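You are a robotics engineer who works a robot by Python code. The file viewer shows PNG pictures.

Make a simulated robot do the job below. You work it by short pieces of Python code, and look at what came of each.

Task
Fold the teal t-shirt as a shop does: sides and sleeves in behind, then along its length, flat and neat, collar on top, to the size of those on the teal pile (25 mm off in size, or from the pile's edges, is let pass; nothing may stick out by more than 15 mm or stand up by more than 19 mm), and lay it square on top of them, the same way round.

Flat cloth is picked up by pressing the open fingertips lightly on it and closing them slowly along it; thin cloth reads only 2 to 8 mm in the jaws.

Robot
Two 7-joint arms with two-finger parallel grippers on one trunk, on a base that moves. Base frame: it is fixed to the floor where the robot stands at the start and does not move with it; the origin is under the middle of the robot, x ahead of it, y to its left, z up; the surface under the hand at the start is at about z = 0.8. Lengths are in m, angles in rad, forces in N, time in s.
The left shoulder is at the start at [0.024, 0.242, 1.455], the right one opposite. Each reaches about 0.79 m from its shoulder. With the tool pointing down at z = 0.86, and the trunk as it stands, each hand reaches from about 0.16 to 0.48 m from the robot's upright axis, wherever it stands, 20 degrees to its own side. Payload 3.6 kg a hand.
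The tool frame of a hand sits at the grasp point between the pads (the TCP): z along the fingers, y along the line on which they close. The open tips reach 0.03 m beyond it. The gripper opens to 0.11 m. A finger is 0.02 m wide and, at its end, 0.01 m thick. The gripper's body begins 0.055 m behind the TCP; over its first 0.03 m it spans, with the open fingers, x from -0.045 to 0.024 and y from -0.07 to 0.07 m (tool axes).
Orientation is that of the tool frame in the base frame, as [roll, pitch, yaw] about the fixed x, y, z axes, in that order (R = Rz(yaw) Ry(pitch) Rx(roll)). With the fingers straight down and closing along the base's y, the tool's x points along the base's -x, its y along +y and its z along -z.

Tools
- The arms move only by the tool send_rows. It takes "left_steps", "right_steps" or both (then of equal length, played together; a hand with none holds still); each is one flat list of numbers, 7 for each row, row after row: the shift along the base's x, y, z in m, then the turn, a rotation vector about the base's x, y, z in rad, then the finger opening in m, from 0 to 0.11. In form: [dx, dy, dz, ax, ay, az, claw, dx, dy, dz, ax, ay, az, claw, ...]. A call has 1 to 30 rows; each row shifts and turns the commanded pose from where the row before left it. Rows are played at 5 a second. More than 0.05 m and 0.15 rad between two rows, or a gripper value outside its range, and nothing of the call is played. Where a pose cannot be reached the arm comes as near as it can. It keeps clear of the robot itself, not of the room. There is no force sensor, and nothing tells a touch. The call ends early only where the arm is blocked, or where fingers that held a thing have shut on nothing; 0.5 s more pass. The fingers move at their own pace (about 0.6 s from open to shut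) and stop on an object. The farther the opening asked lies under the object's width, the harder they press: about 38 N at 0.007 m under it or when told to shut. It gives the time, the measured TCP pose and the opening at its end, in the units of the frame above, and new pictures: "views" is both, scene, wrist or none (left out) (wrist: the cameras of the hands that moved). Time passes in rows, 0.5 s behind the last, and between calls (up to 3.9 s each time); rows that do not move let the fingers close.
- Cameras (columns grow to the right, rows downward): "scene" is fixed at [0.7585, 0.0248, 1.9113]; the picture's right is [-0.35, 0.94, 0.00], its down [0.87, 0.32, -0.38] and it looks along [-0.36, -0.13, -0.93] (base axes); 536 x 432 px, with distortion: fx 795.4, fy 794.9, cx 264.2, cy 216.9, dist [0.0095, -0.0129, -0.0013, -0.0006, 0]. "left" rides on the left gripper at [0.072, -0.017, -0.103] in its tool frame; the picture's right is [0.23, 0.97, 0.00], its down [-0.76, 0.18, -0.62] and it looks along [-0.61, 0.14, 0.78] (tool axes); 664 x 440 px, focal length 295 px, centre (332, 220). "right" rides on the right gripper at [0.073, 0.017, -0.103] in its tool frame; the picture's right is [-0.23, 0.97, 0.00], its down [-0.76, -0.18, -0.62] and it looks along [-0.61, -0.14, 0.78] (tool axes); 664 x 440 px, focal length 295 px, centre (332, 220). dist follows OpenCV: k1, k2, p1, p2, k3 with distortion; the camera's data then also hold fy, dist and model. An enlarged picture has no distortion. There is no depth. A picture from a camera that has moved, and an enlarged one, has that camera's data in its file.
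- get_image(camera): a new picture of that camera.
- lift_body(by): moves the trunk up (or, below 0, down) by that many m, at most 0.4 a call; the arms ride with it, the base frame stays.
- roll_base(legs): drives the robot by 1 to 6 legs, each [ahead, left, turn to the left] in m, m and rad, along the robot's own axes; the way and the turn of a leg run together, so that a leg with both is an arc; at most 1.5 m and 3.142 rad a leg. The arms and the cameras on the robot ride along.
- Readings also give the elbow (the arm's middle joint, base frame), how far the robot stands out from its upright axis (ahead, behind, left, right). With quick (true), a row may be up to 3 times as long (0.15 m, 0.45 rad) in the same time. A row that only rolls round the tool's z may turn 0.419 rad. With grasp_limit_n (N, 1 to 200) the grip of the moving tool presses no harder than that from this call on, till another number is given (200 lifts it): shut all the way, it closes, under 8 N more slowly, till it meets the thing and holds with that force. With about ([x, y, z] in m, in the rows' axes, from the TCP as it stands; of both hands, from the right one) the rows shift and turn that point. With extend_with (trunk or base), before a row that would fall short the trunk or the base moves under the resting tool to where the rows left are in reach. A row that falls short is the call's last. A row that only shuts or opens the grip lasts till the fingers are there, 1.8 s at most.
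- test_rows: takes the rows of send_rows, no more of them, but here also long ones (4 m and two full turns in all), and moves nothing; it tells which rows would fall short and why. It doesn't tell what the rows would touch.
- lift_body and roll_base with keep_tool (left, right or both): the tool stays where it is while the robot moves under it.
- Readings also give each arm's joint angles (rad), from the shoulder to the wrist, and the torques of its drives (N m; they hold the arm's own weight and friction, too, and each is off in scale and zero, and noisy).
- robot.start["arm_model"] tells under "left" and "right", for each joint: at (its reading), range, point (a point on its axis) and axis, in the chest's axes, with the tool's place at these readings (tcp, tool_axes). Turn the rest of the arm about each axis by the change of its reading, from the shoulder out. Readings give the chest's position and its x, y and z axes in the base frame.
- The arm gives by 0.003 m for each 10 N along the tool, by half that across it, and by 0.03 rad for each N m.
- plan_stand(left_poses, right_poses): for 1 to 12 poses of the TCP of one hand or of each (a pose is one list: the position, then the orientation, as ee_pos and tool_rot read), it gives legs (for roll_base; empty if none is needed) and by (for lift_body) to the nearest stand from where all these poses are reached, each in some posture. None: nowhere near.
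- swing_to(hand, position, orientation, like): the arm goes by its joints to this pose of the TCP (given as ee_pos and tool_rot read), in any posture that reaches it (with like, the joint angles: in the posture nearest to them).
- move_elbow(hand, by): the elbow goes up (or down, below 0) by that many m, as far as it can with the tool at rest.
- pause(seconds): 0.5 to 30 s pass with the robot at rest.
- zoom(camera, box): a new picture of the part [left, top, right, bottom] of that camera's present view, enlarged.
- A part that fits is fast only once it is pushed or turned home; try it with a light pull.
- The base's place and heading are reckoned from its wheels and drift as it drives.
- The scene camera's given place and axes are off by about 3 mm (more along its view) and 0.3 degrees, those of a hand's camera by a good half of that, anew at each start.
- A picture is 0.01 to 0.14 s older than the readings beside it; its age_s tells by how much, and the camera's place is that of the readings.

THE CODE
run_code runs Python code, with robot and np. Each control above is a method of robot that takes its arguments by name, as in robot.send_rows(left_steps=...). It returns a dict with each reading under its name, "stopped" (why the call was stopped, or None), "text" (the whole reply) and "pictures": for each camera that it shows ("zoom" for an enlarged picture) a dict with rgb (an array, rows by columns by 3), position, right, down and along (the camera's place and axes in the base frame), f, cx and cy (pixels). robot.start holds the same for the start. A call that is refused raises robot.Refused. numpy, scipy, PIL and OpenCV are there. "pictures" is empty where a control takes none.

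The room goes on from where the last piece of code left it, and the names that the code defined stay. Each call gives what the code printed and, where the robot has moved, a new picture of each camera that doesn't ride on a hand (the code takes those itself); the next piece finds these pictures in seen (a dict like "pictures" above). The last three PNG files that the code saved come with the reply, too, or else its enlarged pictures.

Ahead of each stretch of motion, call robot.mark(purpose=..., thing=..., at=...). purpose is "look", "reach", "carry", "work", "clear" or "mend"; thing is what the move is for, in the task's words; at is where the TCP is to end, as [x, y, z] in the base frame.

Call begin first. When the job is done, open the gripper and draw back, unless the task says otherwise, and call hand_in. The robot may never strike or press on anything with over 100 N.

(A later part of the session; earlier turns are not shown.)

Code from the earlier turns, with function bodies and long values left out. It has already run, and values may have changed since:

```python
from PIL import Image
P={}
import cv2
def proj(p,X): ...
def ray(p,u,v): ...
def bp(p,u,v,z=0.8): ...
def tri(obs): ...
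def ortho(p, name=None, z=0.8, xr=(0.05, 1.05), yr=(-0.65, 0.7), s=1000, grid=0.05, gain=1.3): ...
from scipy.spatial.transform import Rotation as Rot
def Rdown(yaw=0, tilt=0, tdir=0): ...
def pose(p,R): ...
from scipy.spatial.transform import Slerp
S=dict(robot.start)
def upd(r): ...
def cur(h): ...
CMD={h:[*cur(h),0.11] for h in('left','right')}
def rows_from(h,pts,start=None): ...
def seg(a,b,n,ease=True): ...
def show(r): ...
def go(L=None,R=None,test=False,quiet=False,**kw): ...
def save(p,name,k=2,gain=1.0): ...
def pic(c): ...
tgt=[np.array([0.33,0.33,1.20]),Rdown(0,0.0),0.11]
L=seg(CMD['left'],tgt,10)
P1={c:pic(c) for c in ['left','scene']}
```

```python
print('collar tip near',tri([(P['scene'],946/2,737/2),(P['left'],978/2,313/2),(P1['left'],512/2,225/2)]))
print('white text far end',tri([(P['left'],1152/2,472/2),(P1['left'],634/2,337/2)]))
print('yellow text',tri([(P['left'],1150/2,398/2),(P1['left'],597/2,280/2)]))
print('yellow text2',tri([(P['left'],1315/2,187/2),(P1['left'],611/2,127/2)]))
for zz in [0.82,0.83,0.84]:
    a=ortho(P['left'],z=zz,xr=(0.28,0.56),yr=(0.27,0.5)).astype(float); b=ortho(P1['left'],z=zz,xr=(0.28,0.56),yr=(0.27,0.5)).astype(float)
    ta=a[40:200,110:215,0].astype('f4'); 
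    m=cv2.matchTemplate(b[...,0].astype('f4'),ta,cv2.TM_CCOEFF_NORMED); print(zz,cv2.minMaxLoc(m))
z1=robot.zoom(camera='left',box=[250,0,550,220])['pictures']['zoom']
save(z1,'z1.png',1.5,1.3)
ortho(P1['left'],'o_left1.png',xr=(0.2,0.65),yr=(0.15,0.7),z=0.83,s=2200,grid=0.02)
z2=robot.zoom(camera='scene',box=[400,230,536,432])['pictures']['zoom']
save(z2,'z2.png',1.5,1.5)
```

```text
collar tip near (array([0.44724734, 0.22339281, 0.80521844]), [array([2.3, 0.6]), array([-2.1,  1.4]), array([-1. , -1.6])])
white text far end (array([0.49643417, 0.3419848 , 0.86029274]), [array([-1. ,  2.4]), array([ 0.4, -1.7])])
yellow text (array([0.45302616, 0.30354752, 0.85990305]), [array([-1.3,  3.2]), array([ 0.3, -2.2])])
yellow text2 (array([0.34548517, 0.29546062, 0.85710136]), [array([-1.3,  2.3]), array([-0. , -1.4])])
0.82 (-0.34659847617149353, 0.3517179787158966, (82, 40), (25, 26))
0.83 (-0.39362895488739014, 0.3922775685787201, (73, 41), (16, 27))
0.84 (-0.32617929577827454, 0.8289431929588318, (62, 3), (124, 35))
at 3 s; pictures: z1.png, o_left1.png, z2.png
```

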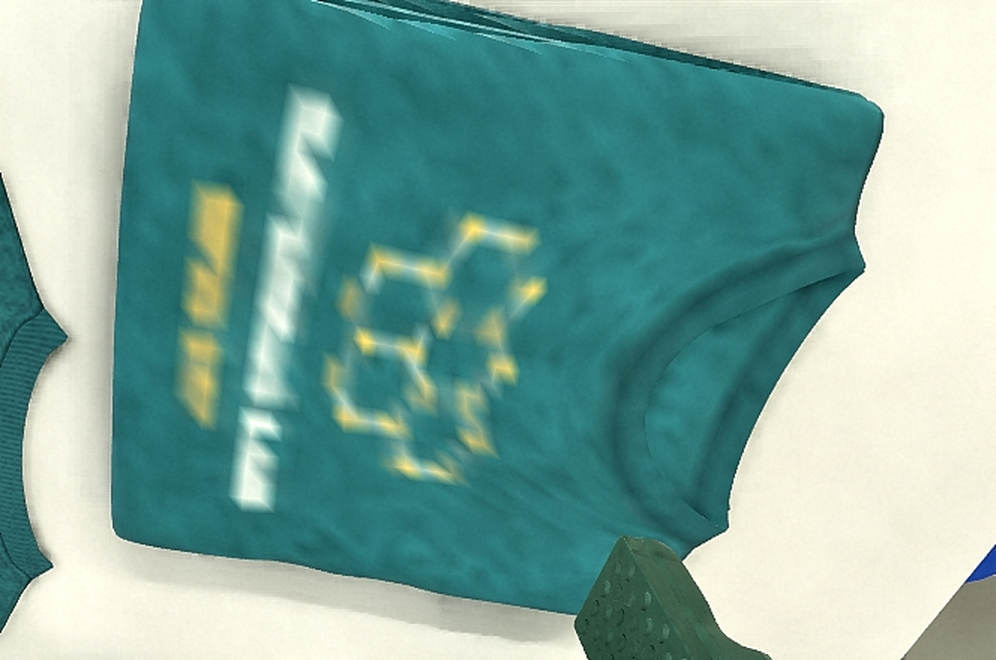

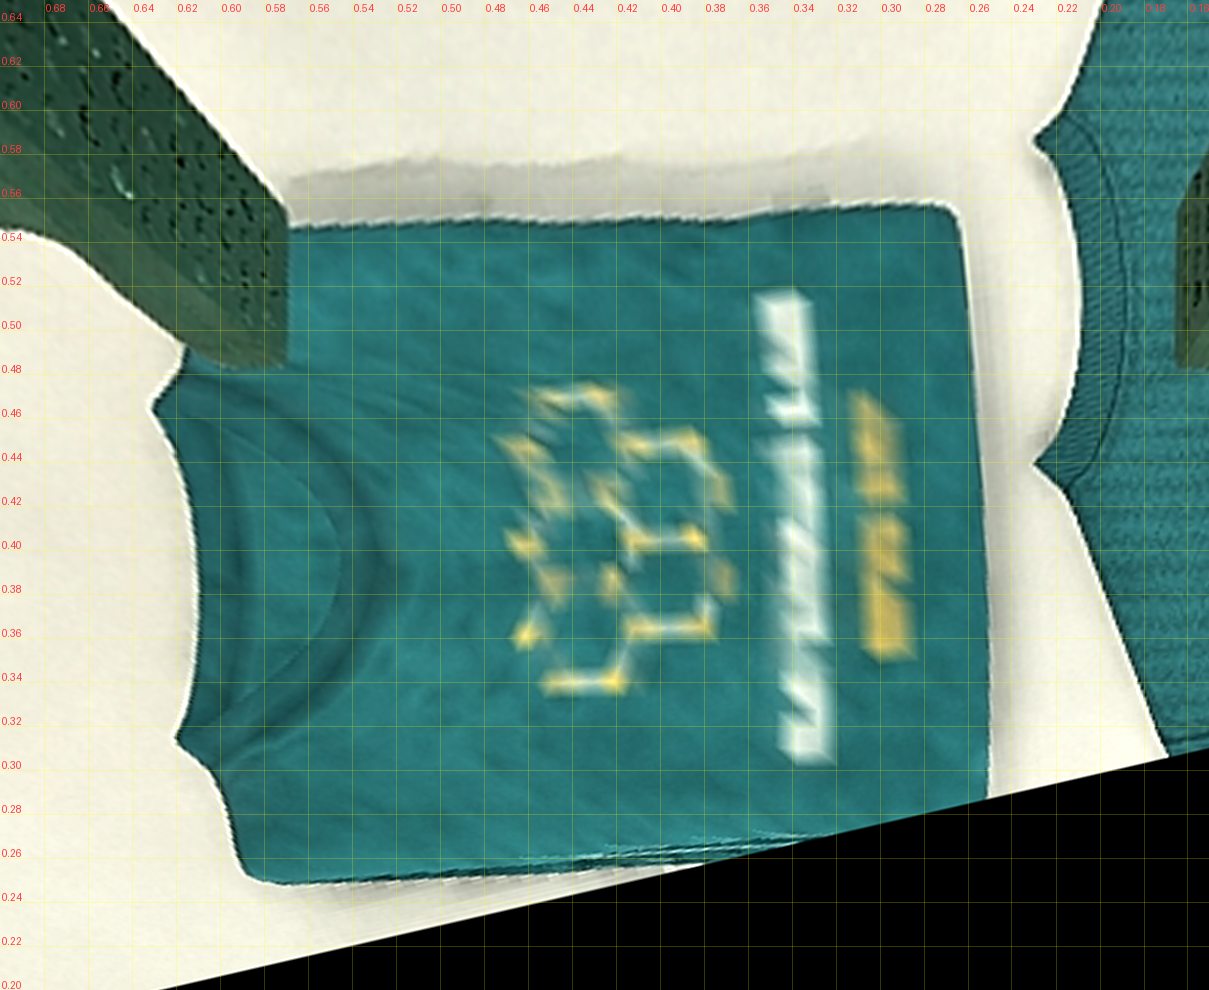

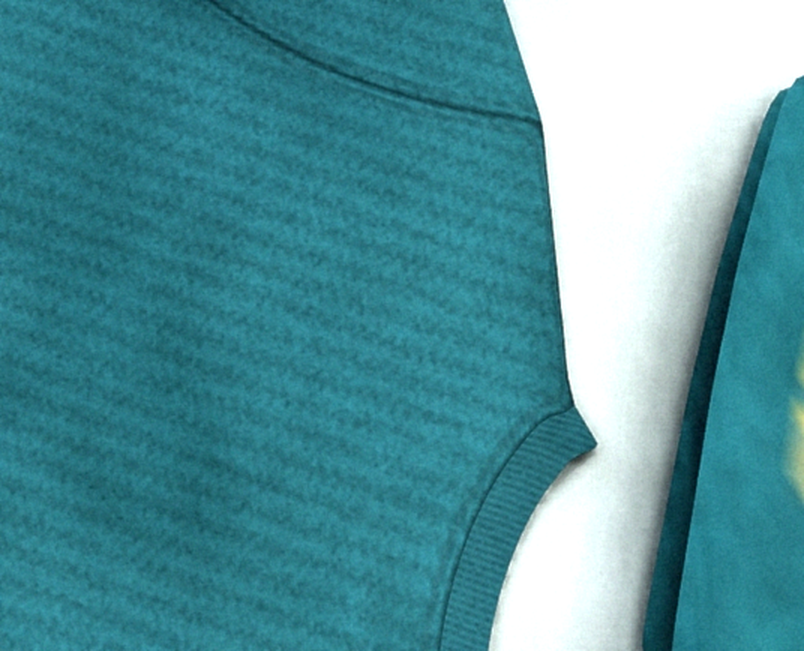

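```python
ortho(P1['left'],'o_left1.png',xr=(0.2,0.65),yr=(0.15,0.7),z=0.856,s=2200,grid=0.02)
pl=P1['left']
for n,(u,v) in dict(far_fold=(546,358),near_sh=(1056,72),near_tip=(1044,179),far_tip=(953,354),far_edge=(852,408),fold_near=(562,2),near_edge=(720,6)).items():
    print(n,bp(pl,u/2,v/2,0.854).round(4))
print('scene pile near corner',bp(P1['scene'],531,258,0.854))
for zz in [0.795,0.8,0.805,0.81]:
    print(zz,'tips',[bp(p,u,v,zz)[:2].round(4) for p,u,v in [(P['scene'],473,368.5),(P['left'],489,156.5),(P1['left'],256,112.5)]])
    print('   far tip',[bp(p,u,v,zz)[:2].round(4) for p,u,v in [(P['left'],432.5,249),(P1['left'],251,189)]], 'far side',bp(P['left'],3,262.5,zz)[:2].round(4),bp(P1['left'],3,210.5,zz)[:2].round(4), 'shoulder', bp(P1['scene'],456,267.5,zz)[:2].round(4),bp(P1['left'],218.5,6,zz)[:2].round(4))
    print('   hem',bp(P['right'],105,0,zz)[:2].round(4),bp(P['right'],264,276,zz)[:2].round(4),bp(P['scene'],0,247,zz)[:2].round(4),bp(P['scene'],55,141,zz)[:2].round(4))
```

```text
far_fold [0.5412 0.2709 0.854 ]
near_sh [0.2508 0.5723 0.854 ]
near_tip [0.3108 0.6052 0.854 ]
far_tip [0.4564 0.617  0.854 ]
far_edge [0.5302 0.5554 0.854 ]
fold_near [0.2866 0.2546 0.854 ]
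near_edge [0.2667 0.3496 0.854 ]
scene pile near corner [0.28140743 0.2484362  0.854     ]
0.795 tips [array([0.4446, 0.222 ]), array([0.4486, 0.2317]), array([0.4535, 0.2234])]
   far tip [array([0.6037, 0.2325]), array([0.6123, 0.2239])] far side [ 0.7786 -0.4015] [ 0.7903 -0.2968] shoulder [0.3077 0.1604] [0.3159 0.1622]
   hem [ 0.2952 -0.4893] [ 0.6698 -0.4895] [ 0.5124 -0.4862] [ 0.3232 -0.4876]
0.8 tips [array([0.446 , 0.2211]), array([0.4469, 0.2283]), array([0.4516, 0.2243])]
   far tip [array([0.5995, 0.229 ]), array([0.6088, 0.2248])] far side [ 0.7717 -0.395 ] [ 0.785  -0.2908] shoulder [0.3097 0.1598] [0.3153 0.1636]
   hem [ 0.2957 -0.4863] [ 0.6645 -0.4865] [ 0.5135 -0.4839] [ 0.3251 -0.4853]
0.805 tips [array([0.4474, 0.2202]), array([0.4452, 0.2248]), array([0.4496, 0.2252])]
   far tip [array([0.5953, 0.2256]), array([0.6053, 0.2257])] far side [ 0.7648 -0.3885] [ 0.7798 -0.2848] shoulder [0.3117 0.1592] [0.3147 0.1651]
   hem [ 0.2963 -0.4833] [ 0.6592 -0.4835] [ 0.5146 -0.4816] [ 0.3271 -0.483 ]
0.81 tips [array([0.4488, 0.2193]), array([0.4435, 0.2214]), array([0.4477, 0.2261])]
   far tip [array([0.5912, 0.2221]), array([0.6018, 0.2266])] far side [ 0.7579 -0.382 ] [ 0.7745 -0.2788] shoulder [0.3138 0.1586] [0.3141 0.1666]
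   hem [ 0.2968 -0.4802] [ 0.6539 -0.4804] [ 0.5157 -0.4793] [ 0.329  -0.4807]
at 3 s; pictures: o_left1.png
```

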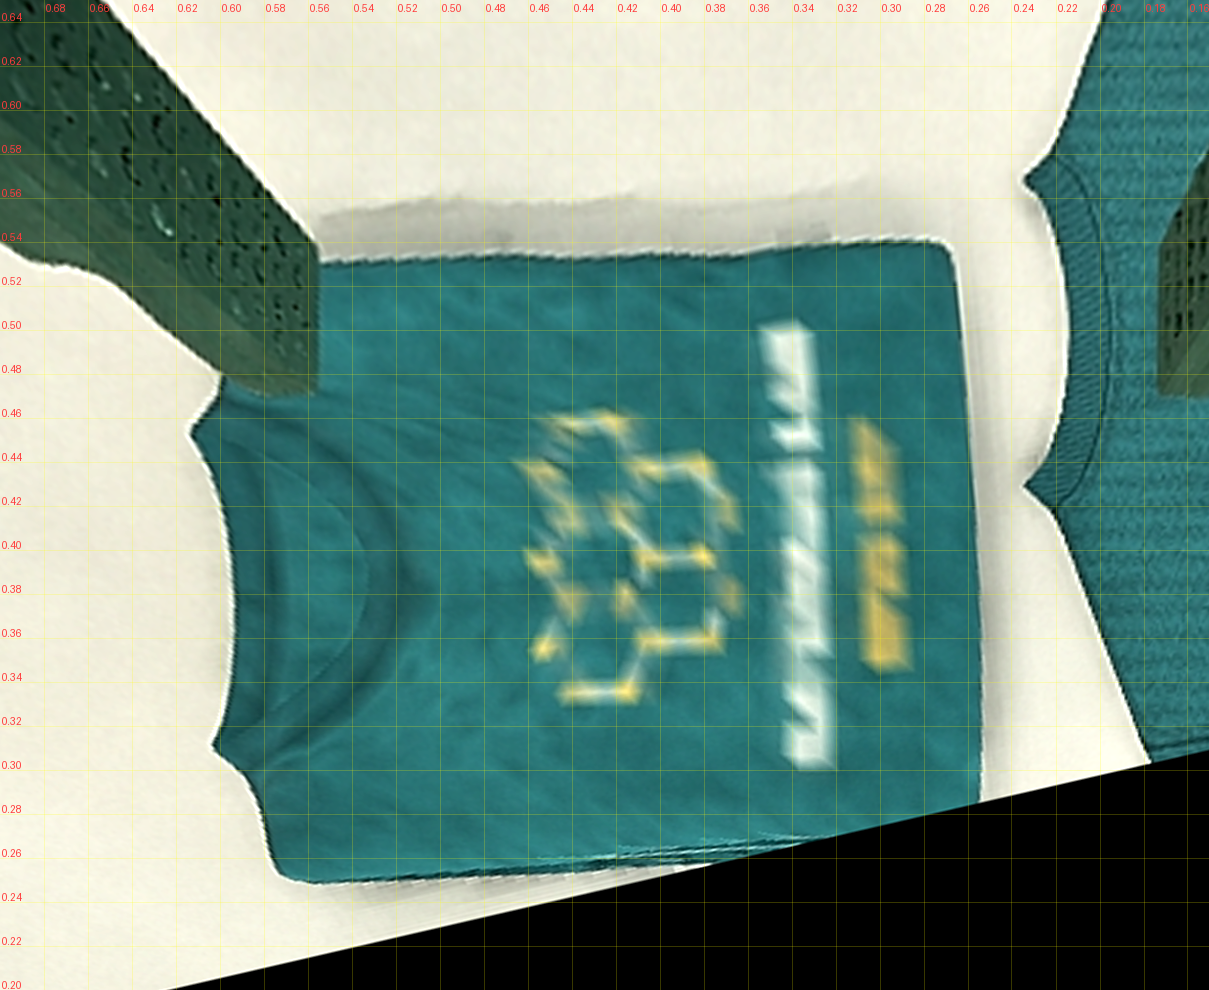

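```python
z=robot.zoom(camera='scene',box=[0,0,140,110])['pictures']['zoom']; save(z,'z1.png',1.5)
print('scene corner on floor',bp(P['scene'],10,15,0),bp(P['scene'],5,0,0),bp(P['scene'],300,0,0),bp(P['scene'],535,0,0))
z=robot.zoom(camera='right',box=[0,100,200,440])['pictures']['zoom']; save(z,'z2.png',1.5,1.5)
def chk(L,R):
    r=robot.plan_stand(left_poses=L,right_poses=R); return r['text'].replace('\n',' | ')
# poses relative to a base at (bx,by)
def rel(p,b): return [p[0]-b[0],p[1]-b[1],p[2]]
for bx in [-0.1,-0.15,-0.2]:
    b=(bx,-0.21)
    Lp=[pose(rel(p,b),Rdown(0,t)) for p,t in [((0.165,0.03,0.825),0.5),((0.01,0.03,0.86),0.5),((0.2,0.03,1.02),0.1),((0.3,0.03,0.97),-0.2)]]
    Rp=[pose(rel(p,b),Rdown(0,t)) for p,t in [((0.28,-0.45,0.825),0.5),((0.12,-0.45,0.85),0.5),((0.2,-0.45,0.91),0.1),((0.26,-0.45,0.89),-0.2)]]
    print(bx,chk(Lp,Rp))
    Lp.append(pose(rel((0.42,0.03,0.85),b),Rdown(0,-0.5))); Rp.append(pose(rel((0.31,-0.45,0.85),b),Rdown(0,-0.5)))
    print('  with end',chk(Lp,Rp))
b=(0,-0.21)
for t in [-0.3,-0.5,-0.7]:
    print(t,chk([pose(rel((0.42,0.03,0.85),b),Rdown(0,t))],[pose(rel((0.31,-0.45,0.85),b),Rdown(0,t))]))
for t in [0,0.2,0.4,0.6]:
    print('far',t,chk([pose(rel((0.71,0.03,0.83),b),Rdown(0,t))],[pose(rel((0.6,-0.45,0.83),b),Rdown(0,t))]))
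```

```text
scene corner on floor [-3.11587191e-01 -1.15371718e+00  2.22044605e-16] [-3.53695688e-01 -1.19146564e+00 -2.22044605e-16] [-0.65290809 -0.38543634  0.        ] [-8.89968025e-01  2.57871950e-01 -2.22044605e-16]
-0.1 legs: [] | by: -0.1
  with end legs: None | by: None
-0.15 legs: [] | by: -0.1
  with end legs: None | by: None
-0.2 legs: [[0.0, -0.075, 0.0]] | by: -0.2
  with end legs: None | by: None
-0.3 legs: [] | by: -0.2
-0.5 legs: [] | by: -0.3
-0.7 legs: [] | by: -0.3
far 0 legs: [] | by: -0.5
far 0.2 legs: [] | by: -0.5
far 0.4 legs: [] | by: -0.5
far 0.6 legs: [] | by: -0.4
at 3 s; pictures: scene, z1.png, z2.png
```

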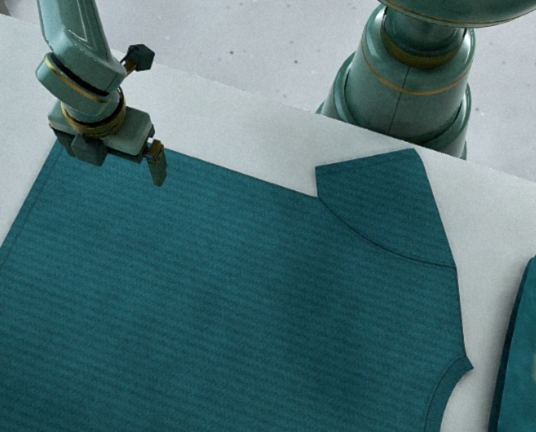

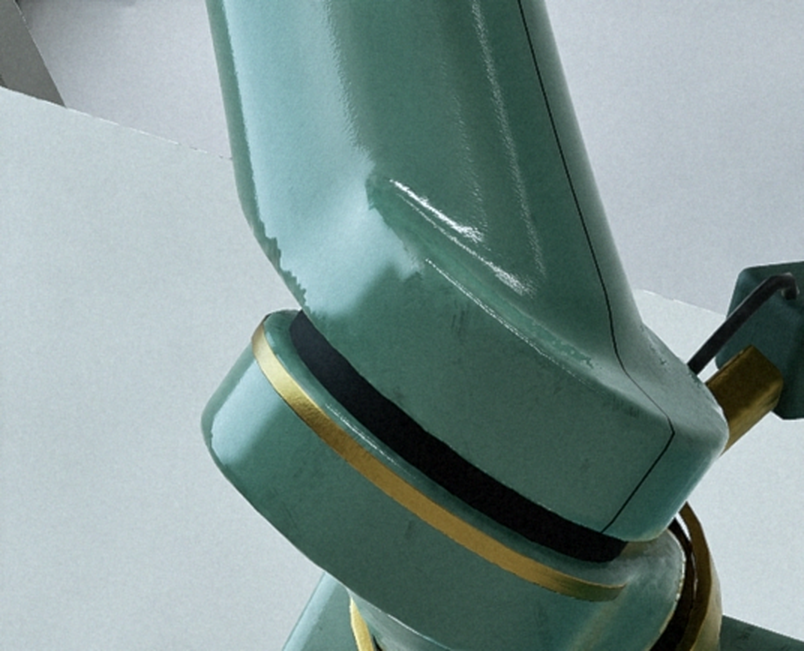

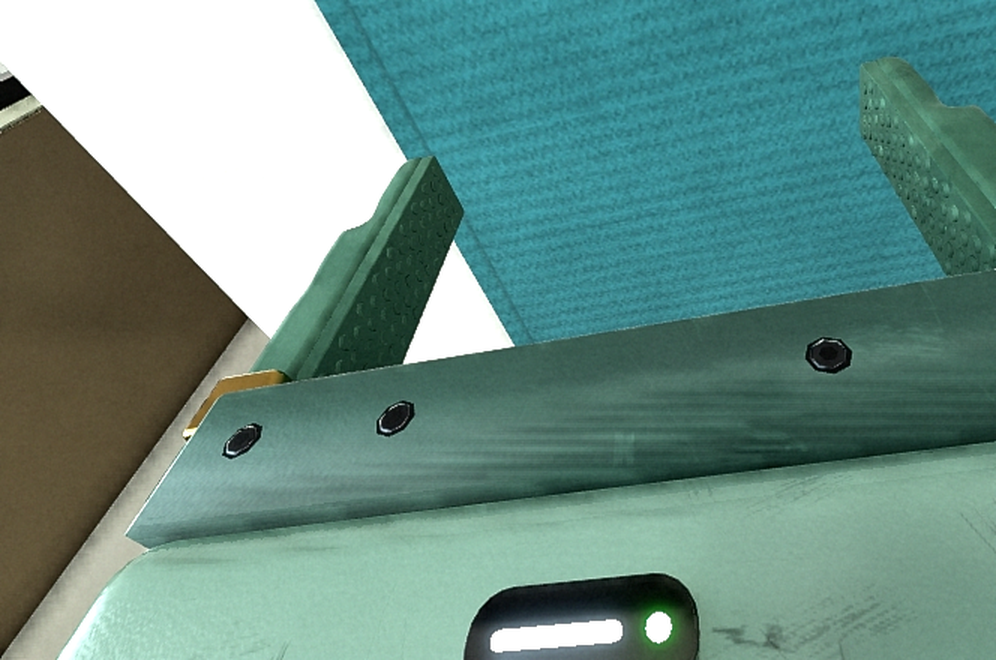

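```python
def sync(hs=('left','right')):
    for h in hs:
        p,R=cur(h); CMD[h]=[p,R,CMD[h][2]]
robot.mark(purpose='reach',thing='teal t-shirt, near sleeve and hem corner',at=[0.18,0.12,1.0])
r=upd(robot.roll_base(legs=[[-0.148,-0.21,0.008]])); print(r['text'])
if not r['stopped']:
    r=upd(robot.lift_body(by=-0.2,keep_tool='right')); print(r['text'])
sync()
P2={c:pic(c) for c in ['left','right','scene']}
ortho(P2['left'],'o_l.png',xr=(0.05,0.55),yr=(-0.25,0.35),s=1800,grid=0.02)
ortho(P2['right'],'o_r.png',xr=(0.05,0.55),yr=(-0.75,-0.15),s=1800,grid=0.02)
```

```text
clock: 5.8
left_ee_pos: [0.1803, 0.1223, 1.2]
left_tool_rot: [-3.138, -0.001, -3.138]
left_grip_width: 0.1101
left_joint angles: [0.656, 1.211, -0.745, 2.201, 2.004, -2.073, 1.548]
left_joint torques: [7.85, 7.59, 5.55, 1.72, 0.13, 0.13, 0.07]
left_elbow: [-0.0329, 0.318, 1.3651]
right_ee_pos: [0.2548, -0.5175, 1.0132]
right_tool_rot: [3.141, 0.003, -3.138]
right_grip_width: 0.1101
right_joint angles: [0.534, 0.812, -0.888, 1.613, 1.431, -1.702, 1.127]
right_joint torques: [10.65, 6.03, 6.19, 3.63, 0.03, -0.03, 0.03]
right_elbow: [0.0088, -0.6611, 1.2642]
trunk travel left (down, up): [-0.568, 0.195]
robot x, y, heading: [-0.1463, -0.2071, 0.008]
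stands out: [0.46, 0.3, 0.6, 0.53]
chest position: [-0.1435, -0.209, 1.455]
chest axes: [[0.9999, 0.0053, -0.0121], [-0.0053, 1.0, -0.0004], [0.0121, 0.0005, 0.9999]]
clock: 9.2
left_ee_pos: [0.1798, 0.1228, 1.0004]
left_tool_rot: [-3.14, 0.001, -3.138]
left_grip_width: 0.1101
left_joint angles: [0.869, 1.346, -0.955, 2.307, 1.946, -1.888, 1.511]
left_joint torques: [6.46, 6.59, 4.95, 1.46, 0.02, 0.16, 0.02]
left_elbow: [-0.0211, 0.3319, 1.2011]
right_ee_pos: [0.2552, -0.5174, 1.0146]
right_tool_rot: [3.141, 0.005, -3.138]
right_grip_width: 0.1101
right_joint angles: [0.953, 1.08, -0.881, 2.068, 2.068, -2.175, 1.614]
right_joint torques: [9.54, 5.32, 7.02, 1.74, -0.08, 0.14, -0.06]
right_elbow: [0.0461, -0.7141, 1.16]
trunk travel left (down, up): [-0.368, 0.395]
robot x, y, heading: [-0.1461, -0.2068, 0.008]
stands out: [0.45, 0.3, 0.61, 0.58]
chest position: [-0.1148, -0.209, 1.2569]
chest axes: [[0.9957, 0.0053, -0.0922], [-0.0053, 1.0, -0.0001], [0.0922, 0.0005, 0.9957]]
at 9 s; pictures: scene, o_l.png, o_r.png
```

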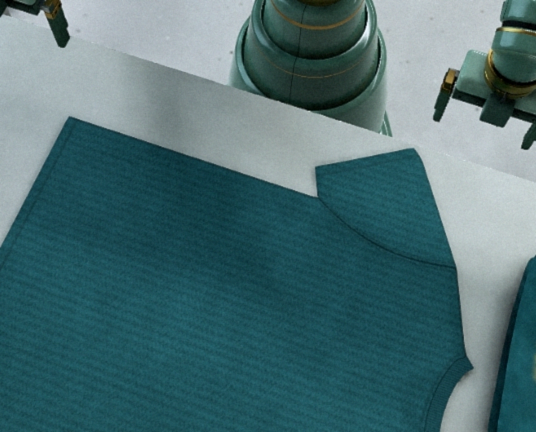

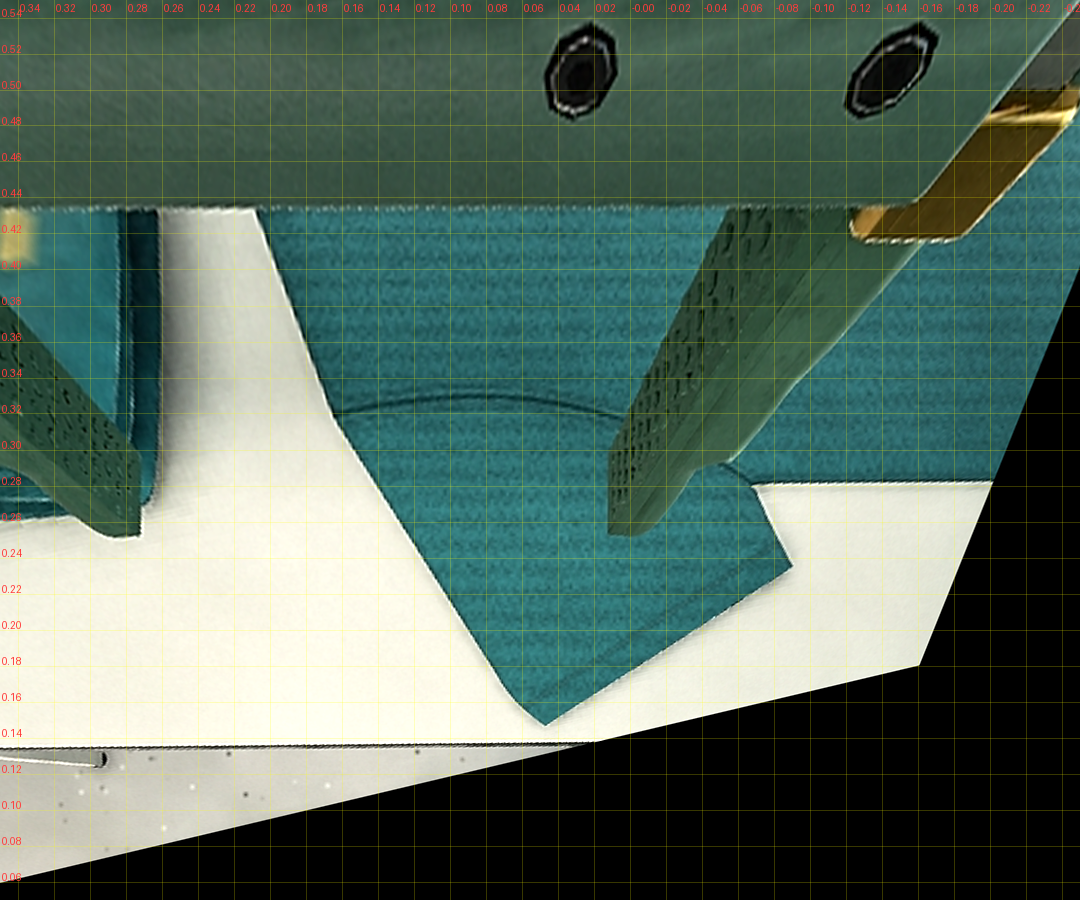

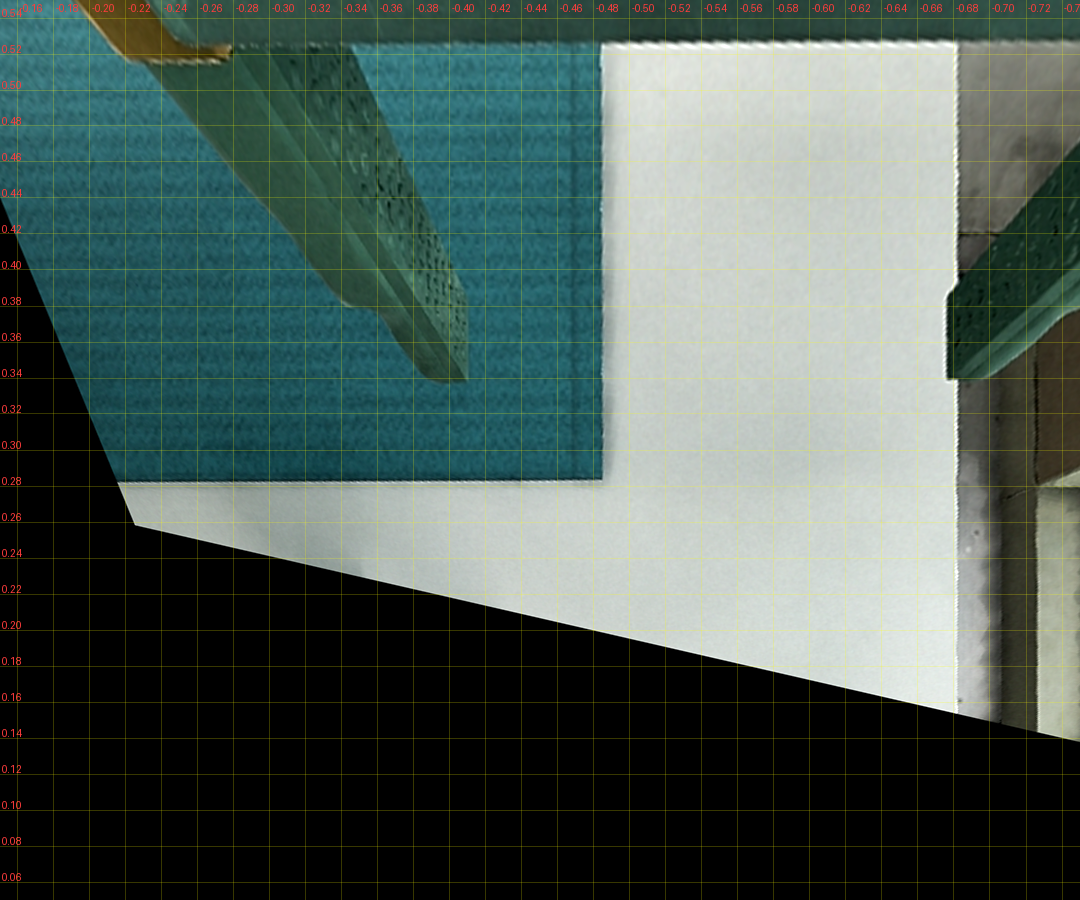

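```python
AM=robot.start['arm_model']
def fk(h,q,chest=None):
    m=AM[h]; T=np.eye(4); ax=[];pt=[]
    for i in range(7):
        a=np.array(m['axis'][i]);a/=np.linalg.norm(a);p=np.array(m['point'][i])
        ax.append(T[:3,:3]@a); pt.append(T[:3,:3]@p+T[:3,3])
        Ri=Rot.from_rotvec(a*(q[i]-m['at'][i])).as_matrix(); Ti=np.eye(4);Ti[:3,:3]=Ri;Ti[:3,3]=p-Ri@p; T=T@Ti
    cp,cR=chest or (np.array(S['chest position']),np.array(S['chest axes']).T)
    tcp=cR@(T[:3,:3]@np.array(m['tcp'])+T[:3,3])+cp; R=cR@T[:3,:3]@np.array(m['tool_axes']).T
    ax=np.array(ax)@cR.T; pt=np.array(pt)@cR.T+cp
    J=np.vstack([np.cross(ax,tcp-pt).T,ax.T])
    return tcp,R,J,pt
for h in('left','right'): print(fk(h,S[h+'_joint angles'])[0],S[h+'_ee_pos'])
def tipoff(R):
    # offset from the TCP to the lowest edge of the fingertips (middle between the fingers)
    M=R.as_matrix(); s=-np.sign(M[2,0]) if abs(M[2,0])>0.02 else 0
    return 0.03*M[:,2]+0.01*s*M[:,0]
def atC(C,R,g): return [np.asarray(C,float)-tipoff(R),R,g]
def tipc(h):
    p,R=cur(h); return p+0.03*R.as_matrix()[:,2]
yawS=np.arctan2(0.54,0.84)
RL0=Rdown(yawS,0.35,yawS); RR0=Rdown(0,0.35,0)
CL=np.array([0.146,0.047])+0.043*np.array([0.54,-0.84])+0.007*np.array([0.84,0.54]); CR=np.array([0.288,-0.447])
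print(CL,CR)
def approach(h,tgt,n,back=0.05):
    # curved path that ends straight down
    a=CMD[h]; sl=Slerp([0,1],Rot.concatenate([a[1],tgt[1]])); c=tgt[0]+[0,0,back*2]; o=[]
    for i in range(1,n+1):
        t=i/n; t=0.3*t+0.7*t*t*(3-2*t)
        o.append([(1-t)**2*a[0]+2*t*(1-t)*c+t*t*tgt[0],sl(min(1,t*1.15)),a[2]+(tgt[2]-a[2])*min(1,t*1.3)])
    return o
L=approach('left',atC([*CL,0.814],RL0,0.05),9); R=approach('right',atC([*CR,0.814],RR0,0.05),9)
go(L,R,test=True)
# later path (long rows)
L2=[L[-1],atC([0.02,CL[1],0.85],Rot.from_euler('y',0.2)*RL0,0),atC([0.22,CL[1],0.98],Rot.from_euler('y',0.45)*RL0,0),atC([0.30,CL[1],0.94],Rot.from_euler('y',0.6)*RL0,0),atC([0.41,CL[1],0.83],Rot.from_euler('y',0.8)*RL0,0)]
R2=[R[-1],atC([0.13,-0.425,0.83],Rot.from_euler('y',0.2)*RR0,0),atC([0.22,-0.425,0.88],Rot.from_euler('y',0.45)*RR0,0),atC([0.26,-0.425,0.86],Rot.from_euler('y',0.6)*RR0,0),atC([0.30,-0.425,0.83],Rot.from_euler('y',0.8)*RR0,0)]
go(L2,R2,test=True)
print((Rot.from_euler('y',0.8)*RR0).as_matrix()[:,2])
```

```text
[0.17937298 0.12311365 1.00031267] [0.1798, 0.1228, 1.0004]
[ 0.25507625 -0.51743093  1.01561534] [0.2552, -0.5174, 1.0146]
[0.1751  0.01466] [ 0.288 -0.447]
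every row is in reach
left hand would fall short: row 2, 3, 5 (row 2: joint 4 at its end (1 is at the shoulder); short by 0.038 m and 0.052 rad; the last pose is in reach with the trunk moved by -0.2 m; with extend_with the robot looks for a place from which the rows are in reach)
[-0.43496553  0.         -0.9004471 ]
at 9 s; pictures: scene
```

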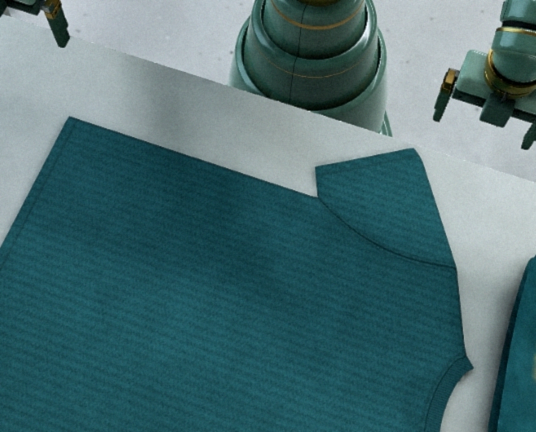

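```python
robot.mark(purpose='reach',thing='teal t-shirt, near sleeve and hem corner',at=[float(x) for x in L[-1][0]])
r=go(L,R,views='wrist')
for h in('left','right'):
    save(r['pictures'][h],f'{h}.png',1.5,1.4); print(h,cur(h)[0]-CMD[h][0],S[h+'_joint torques'])
T0={h:np.array(S[h+'_joint torques']) for h in('left','right')}
```

```text
stopped: None
  clock 11.4
  left_ee_pos [0.1742, 0.0128, 0.8452]
  left_tool_rot [3.141, 0.349, -2.569]
  left_grip_width 0.0499
  left_joint angles [0.6, 0.843, -1.29, 2.218, 1.03, -1.995, 2.515]
  left_elbow [0.021, 0.2482, 1.058]
  right_ee_pos [0.2861, -0.4475, 0.844]
  right_tool_rot [-3.141, 0.346, 3.14]
  right_grip_width 0.0499
  right_joint angles [0.525, 0.791, -0.911, 1.927, 1.016, -1.599, 1.391]
  right_elbow [0.022, -0.656, 1.047]
  chest position [-0.1146, -0.2091, 1.2556]
  robot x, y, heading [-0.1462, -0.2068, 0.008]
left [-0.00014865 -0.00137699 -0.00041016] [6.45, 4.53, 3.61, 4.71, -0.3, -0.08, 0.04]
right [-0.00100679 -0.0005     -0.00161016] [8.65, 5.63, 5.91, 4.8, -0.32, 0.2, -0.01]
at 11 s; pictures: scene, left.png, right.png
```

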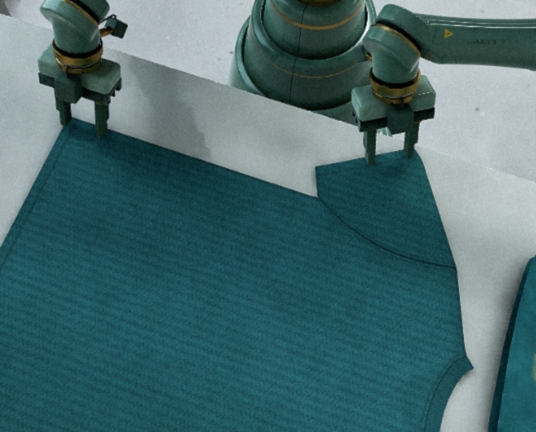

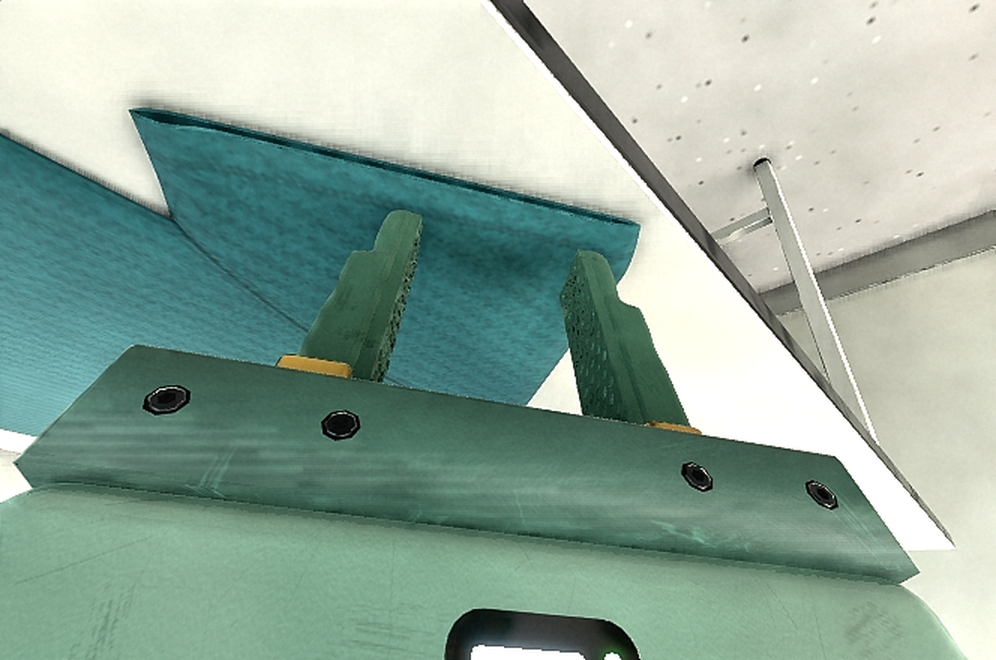

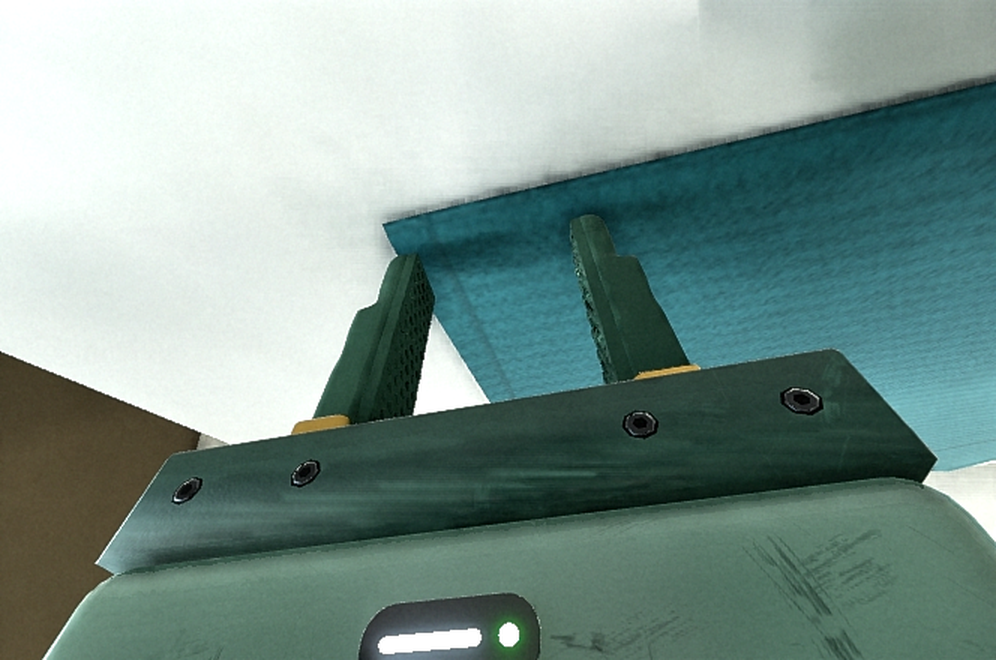

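```python
P3=r['pictures']
def refine_show(p,uv,name,w=20,k=12):
    u,v=uv; a=p['rgb'][max(0,int(v-w)):int(v+w),max(0,int(u-w)):int(u+w)]
    return a
uR=proj(P2['right'],[0.284,-0.485,0.8]); uL=proj(P2['left'],[0.147,0.047,0.8]); uL2=proj(P2['left'],[0.236,-0.090,0.8]); uL3=proj(P2['left'],[0.280,-0.068,0.8])
print('hem corner',tri([(P2['right'],*map(float,uR)),(P3['right'],383/1.5,224/1.5)]))
print('sleeve tip',tri([(P2['left'],*map(float,uL)),(P3['left'],640/1.5,225/1.5)]))
print('sleeve corner',tri([(P2['left'],*map(float,uL2)),(P3['left'],130/1.5,110/1.5)]))
print('armpit',tri([(P2['left'],*map(float,uL3)),(P3['left'],172/1.5,217/1.5)]))
for zz in (0.802,0.806): print(zz,bp(P3['right'],383/1.5,224/1.5,zz),bp(P3['left'],640/1.5,225/1.5,zz))
# table edge seen from left cam, now and before
for zz in (0.795,0.8,0.805): print(zz,bp(P3['left'],483/1.5,0,zz),bp(P3['left'],940/1.5,545/1.5,zz))
z=robot.zoom(camera='left',box=[230,100,450,240])['pictures']['zoom']; save(z,'z1.png',1.5,1.5)
z=robot.zoom(camera='right',box=[230,100,450,240])['pictures']['zoom']; save(z,'z2.png',1.5,1.5)
```

```text
hem corner (array([ 0.28356716, -0.48482965,  0.80229355]), [array([0.3, 0.2]), array([-0.7, -0.4])])
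sleeve tip (array([0.145557  , 0.04819324, 0.80497311]), [array([ 0.3, -1. ]), array([-1.5,  0.6])])
sleeve corner (array([ 0.23386831, -0.08666822,  0.80371756]), [array([ 0.9, -0.4]), array([-2.3,  0.1])])
armpit (array([ 0.27880899, -0.06660692,  0.80132788]), [array([ 0.6, -0.2]), array([-1.1,  0.2])])
0.802 [ 0.28417654 -0.48473161  0.802     ] [0.14602895 0.05102833 0.802     ]
0.806 [ 0.2806673  -0.48285474  0.806     ] [0.14431122 0.0473089  0.806     ]
0.795 [ 0.13964882 -0.03208278  0.795     ] [0.14678317 0.89547819 0.795     ]
0.8 [ 0.13788167 -0.03310372  0.8       ] [0.14472717 0.85690417 0.8       ]
0.805 [ 0.13611451 -0.03412466  0.805     ] [0.14267117 0.81833015 0.805     ]
at 11 s; pictures: z1.png, z2.png
```

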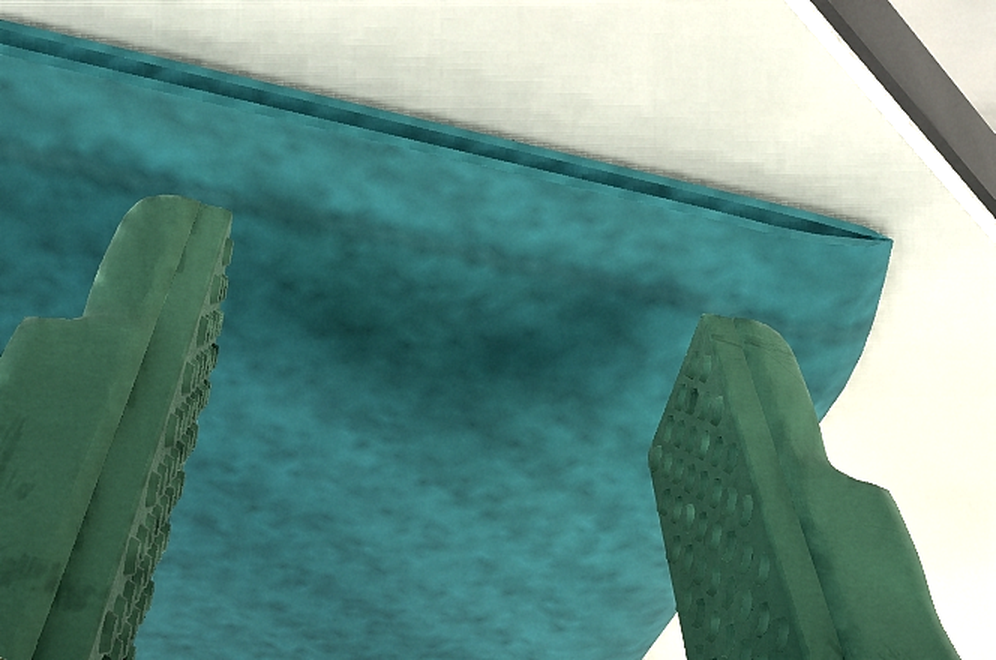

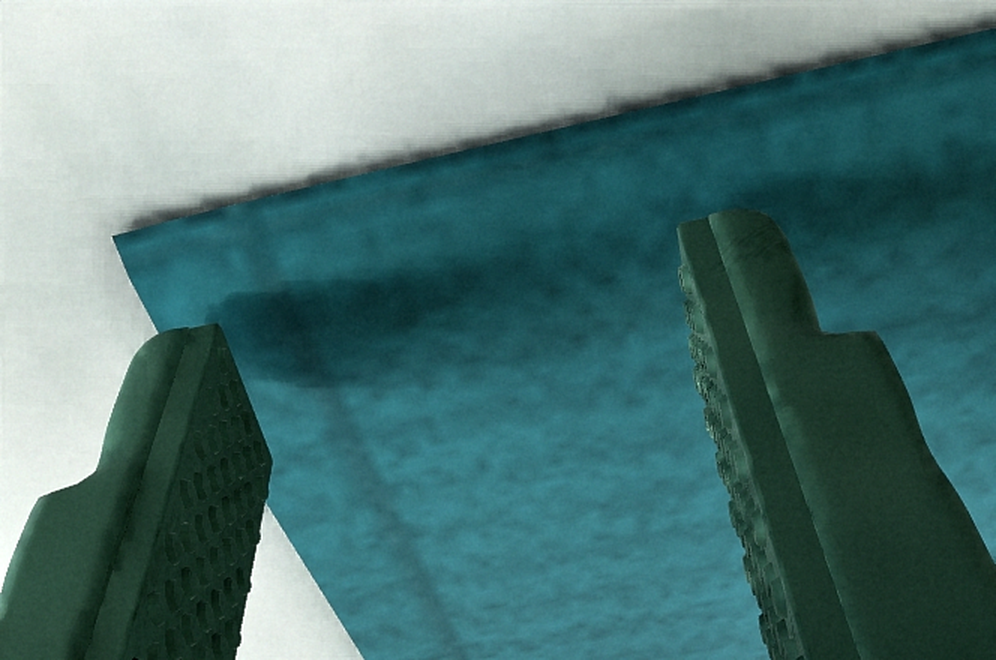

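```python
for h in('left','right'):
    p,Rr=cur(h); M=Rr.as_matrix()
    print(h,[np.round(np.array(proj(P3[h],p+M@[sx*0.01,sy*0.025,0.03]))*1.5) for sx in(1,-1) for sy in(-1,1)])
CR=np.array([0.290,-0.446])
def force(h,T0):
    J=fk(h,S[h+'_joint angles'])[2]; dT=np.array(S[h+'_joint torques'])-T0[h]
    return np.linalg.lstsq(J[:3].T,-dT,rcond=None)[0].round(1)
L=seg(CMD['left'],atC([*CL,0.800],RL0,0.05),3); R=seg(CMD['right'],atC([*CR,0.801],RR0,0.05),3)
r=go(L,R,views='wrist',quiet=True)
for h in('left','right'):
    save(r['pictures'][h],f'{h}.png',1.5,1.4); print(h,cur(h)[0]-CMD[h][0],S[h+'_joint torques'],force(h,T0),S[h+'_tool_rot'])
```

```text
left [array([428., 212.]), array([576., 244.]), array([420., 265.]), array([558., 292.])]
right [array([419., 244.]), array([569., 212.]), array([438., 293.]), array([576., 266.])]
left [-0.00034865 -0.00097699  0.00178984] [5.4, 3.76, 2.38, 3.42, 0.26, 0.11, 0.17] [-1.6  1.6  7.2] [3.14, 0.353, -2.571]
right [-0.00070679  0.          0.00228984] [6.84, 4.4, 3.9, 2.93, 0.19, 0.18, 0.05] [-3.9 -2.2  9.8] [-3.14, 0.349, 3.142]
at 13 s; pictures: scene, left.png, right.png
```

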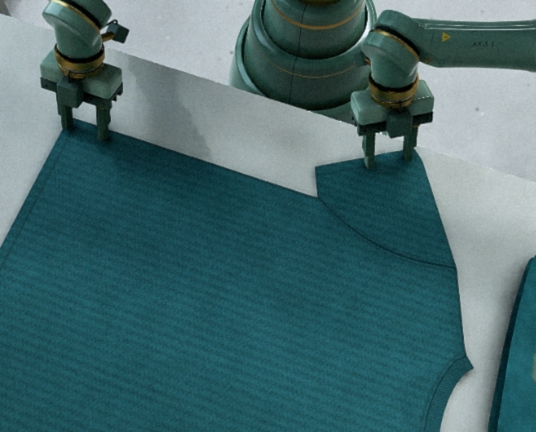

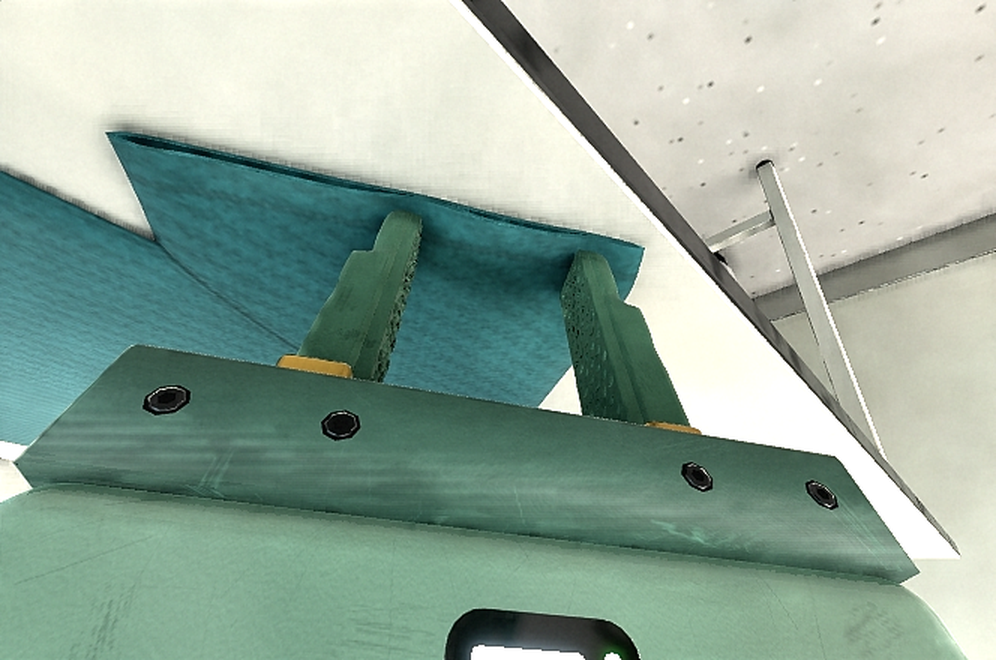

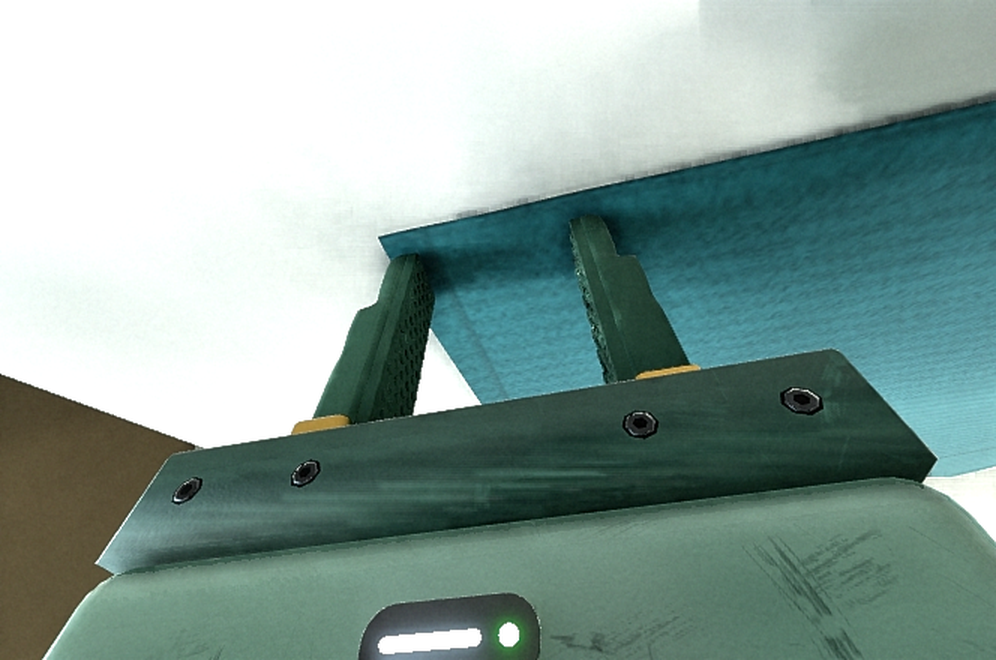

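```python
robot.mark(purpose='work',thing='teal t-shirt, pinch near sleeve and hem corner',at=[float(x) for x in CMD['left'][0]])
def closing(h,shift,n=8,g1=0.0):
    a=CMD[h]; o=seg(a,[a[0]+np.asarray(shift,float),a[1],g1],n,ease=False); return o+[o[-1]]
r=go(closing('left',[0,0,0]),closing('right',[0,0.02,0]),views='wrist',quiet=True)
def rep(r,k=1.5,gain=1.4):
    for h in('left','right'):
        if h in r['pictures']: save(r['pictures'][h],f'{h}.png',k,gain)
        print(h,'pos',S[h+'_ee_pos'],'err',(cur(h)[0]-CMD[h][0]).round(4),'grip',S[h+'_grip_width'])
rep(r)
```

```text
left pos [0.1744, 0.0128, 0.8335] err [ 0.0001 -0.0014  0.0019] grip 0.0058
right pos [0.2891, -0.4272, 0.8347] err [-0.     -0.0012  0.0021] grip 0.0037
at 15 s; pictures: scene, left.png, right.png
```

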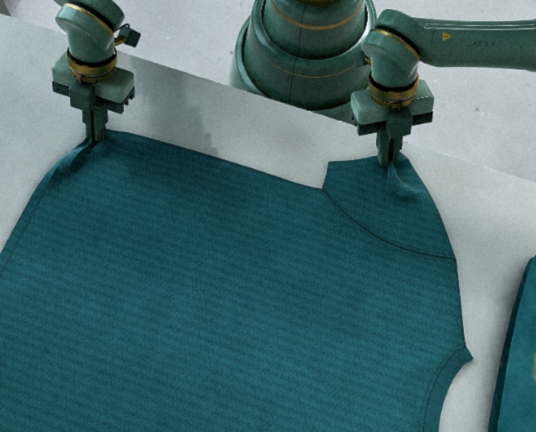

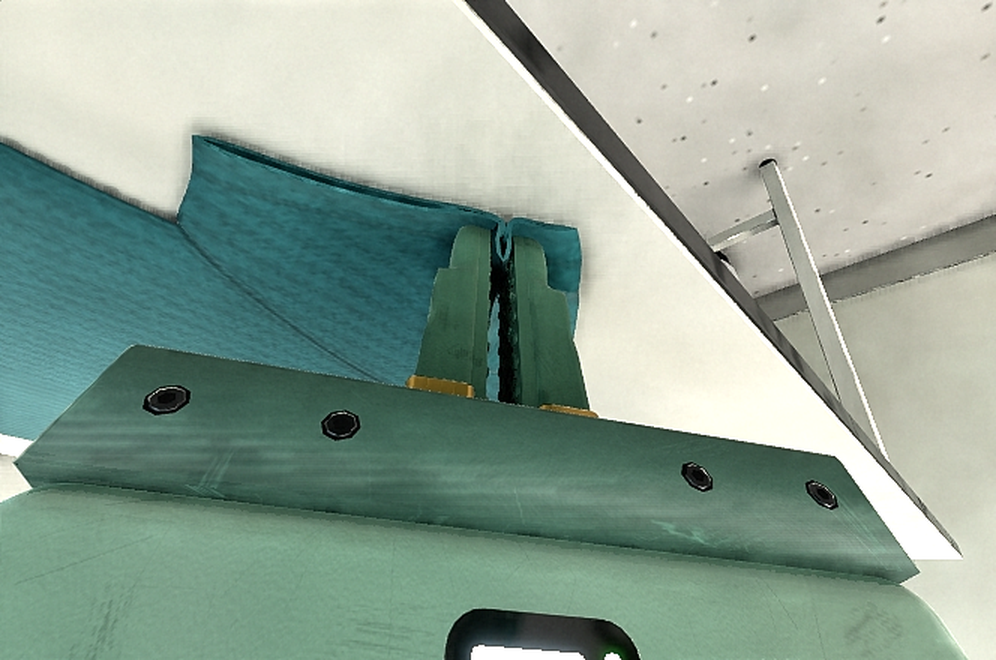

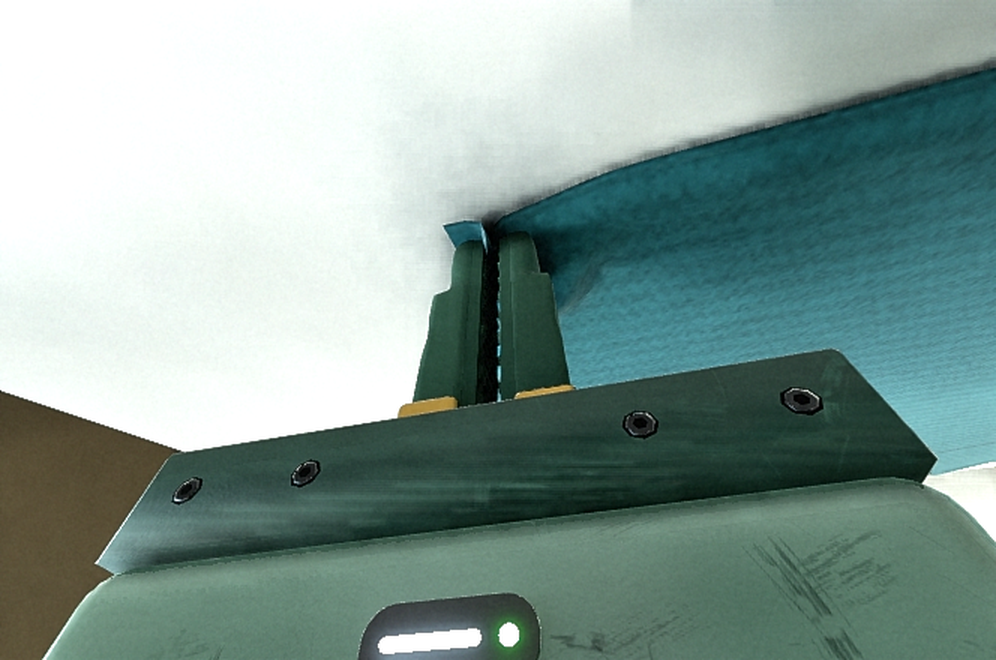

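```python
def sc(name='o_s.png',z=0.803,xr=(0.05,0.78),yr=(-0.56,0.34),s=1400,grid=0.05,gain=1.5):
    p=pic('scene'); ortho(p,name,z=z,xr=xr,yr=yr,s=s,grid=grid,gain=gain); return p
p=sc()
z=robot.zoom(camera='scene',box=[20,90,180,230])['pictures']['zoom']; save(z,'z1.png',1.2,1.8)
z=robot.zoom(camera='scene',box=[310,120,470,280])['pictures']['zoom']; save(z,'z2.png',1.2,1.8)
```

```text
at 15 s; pictures: o_s.png, z1.png, z2.png
```

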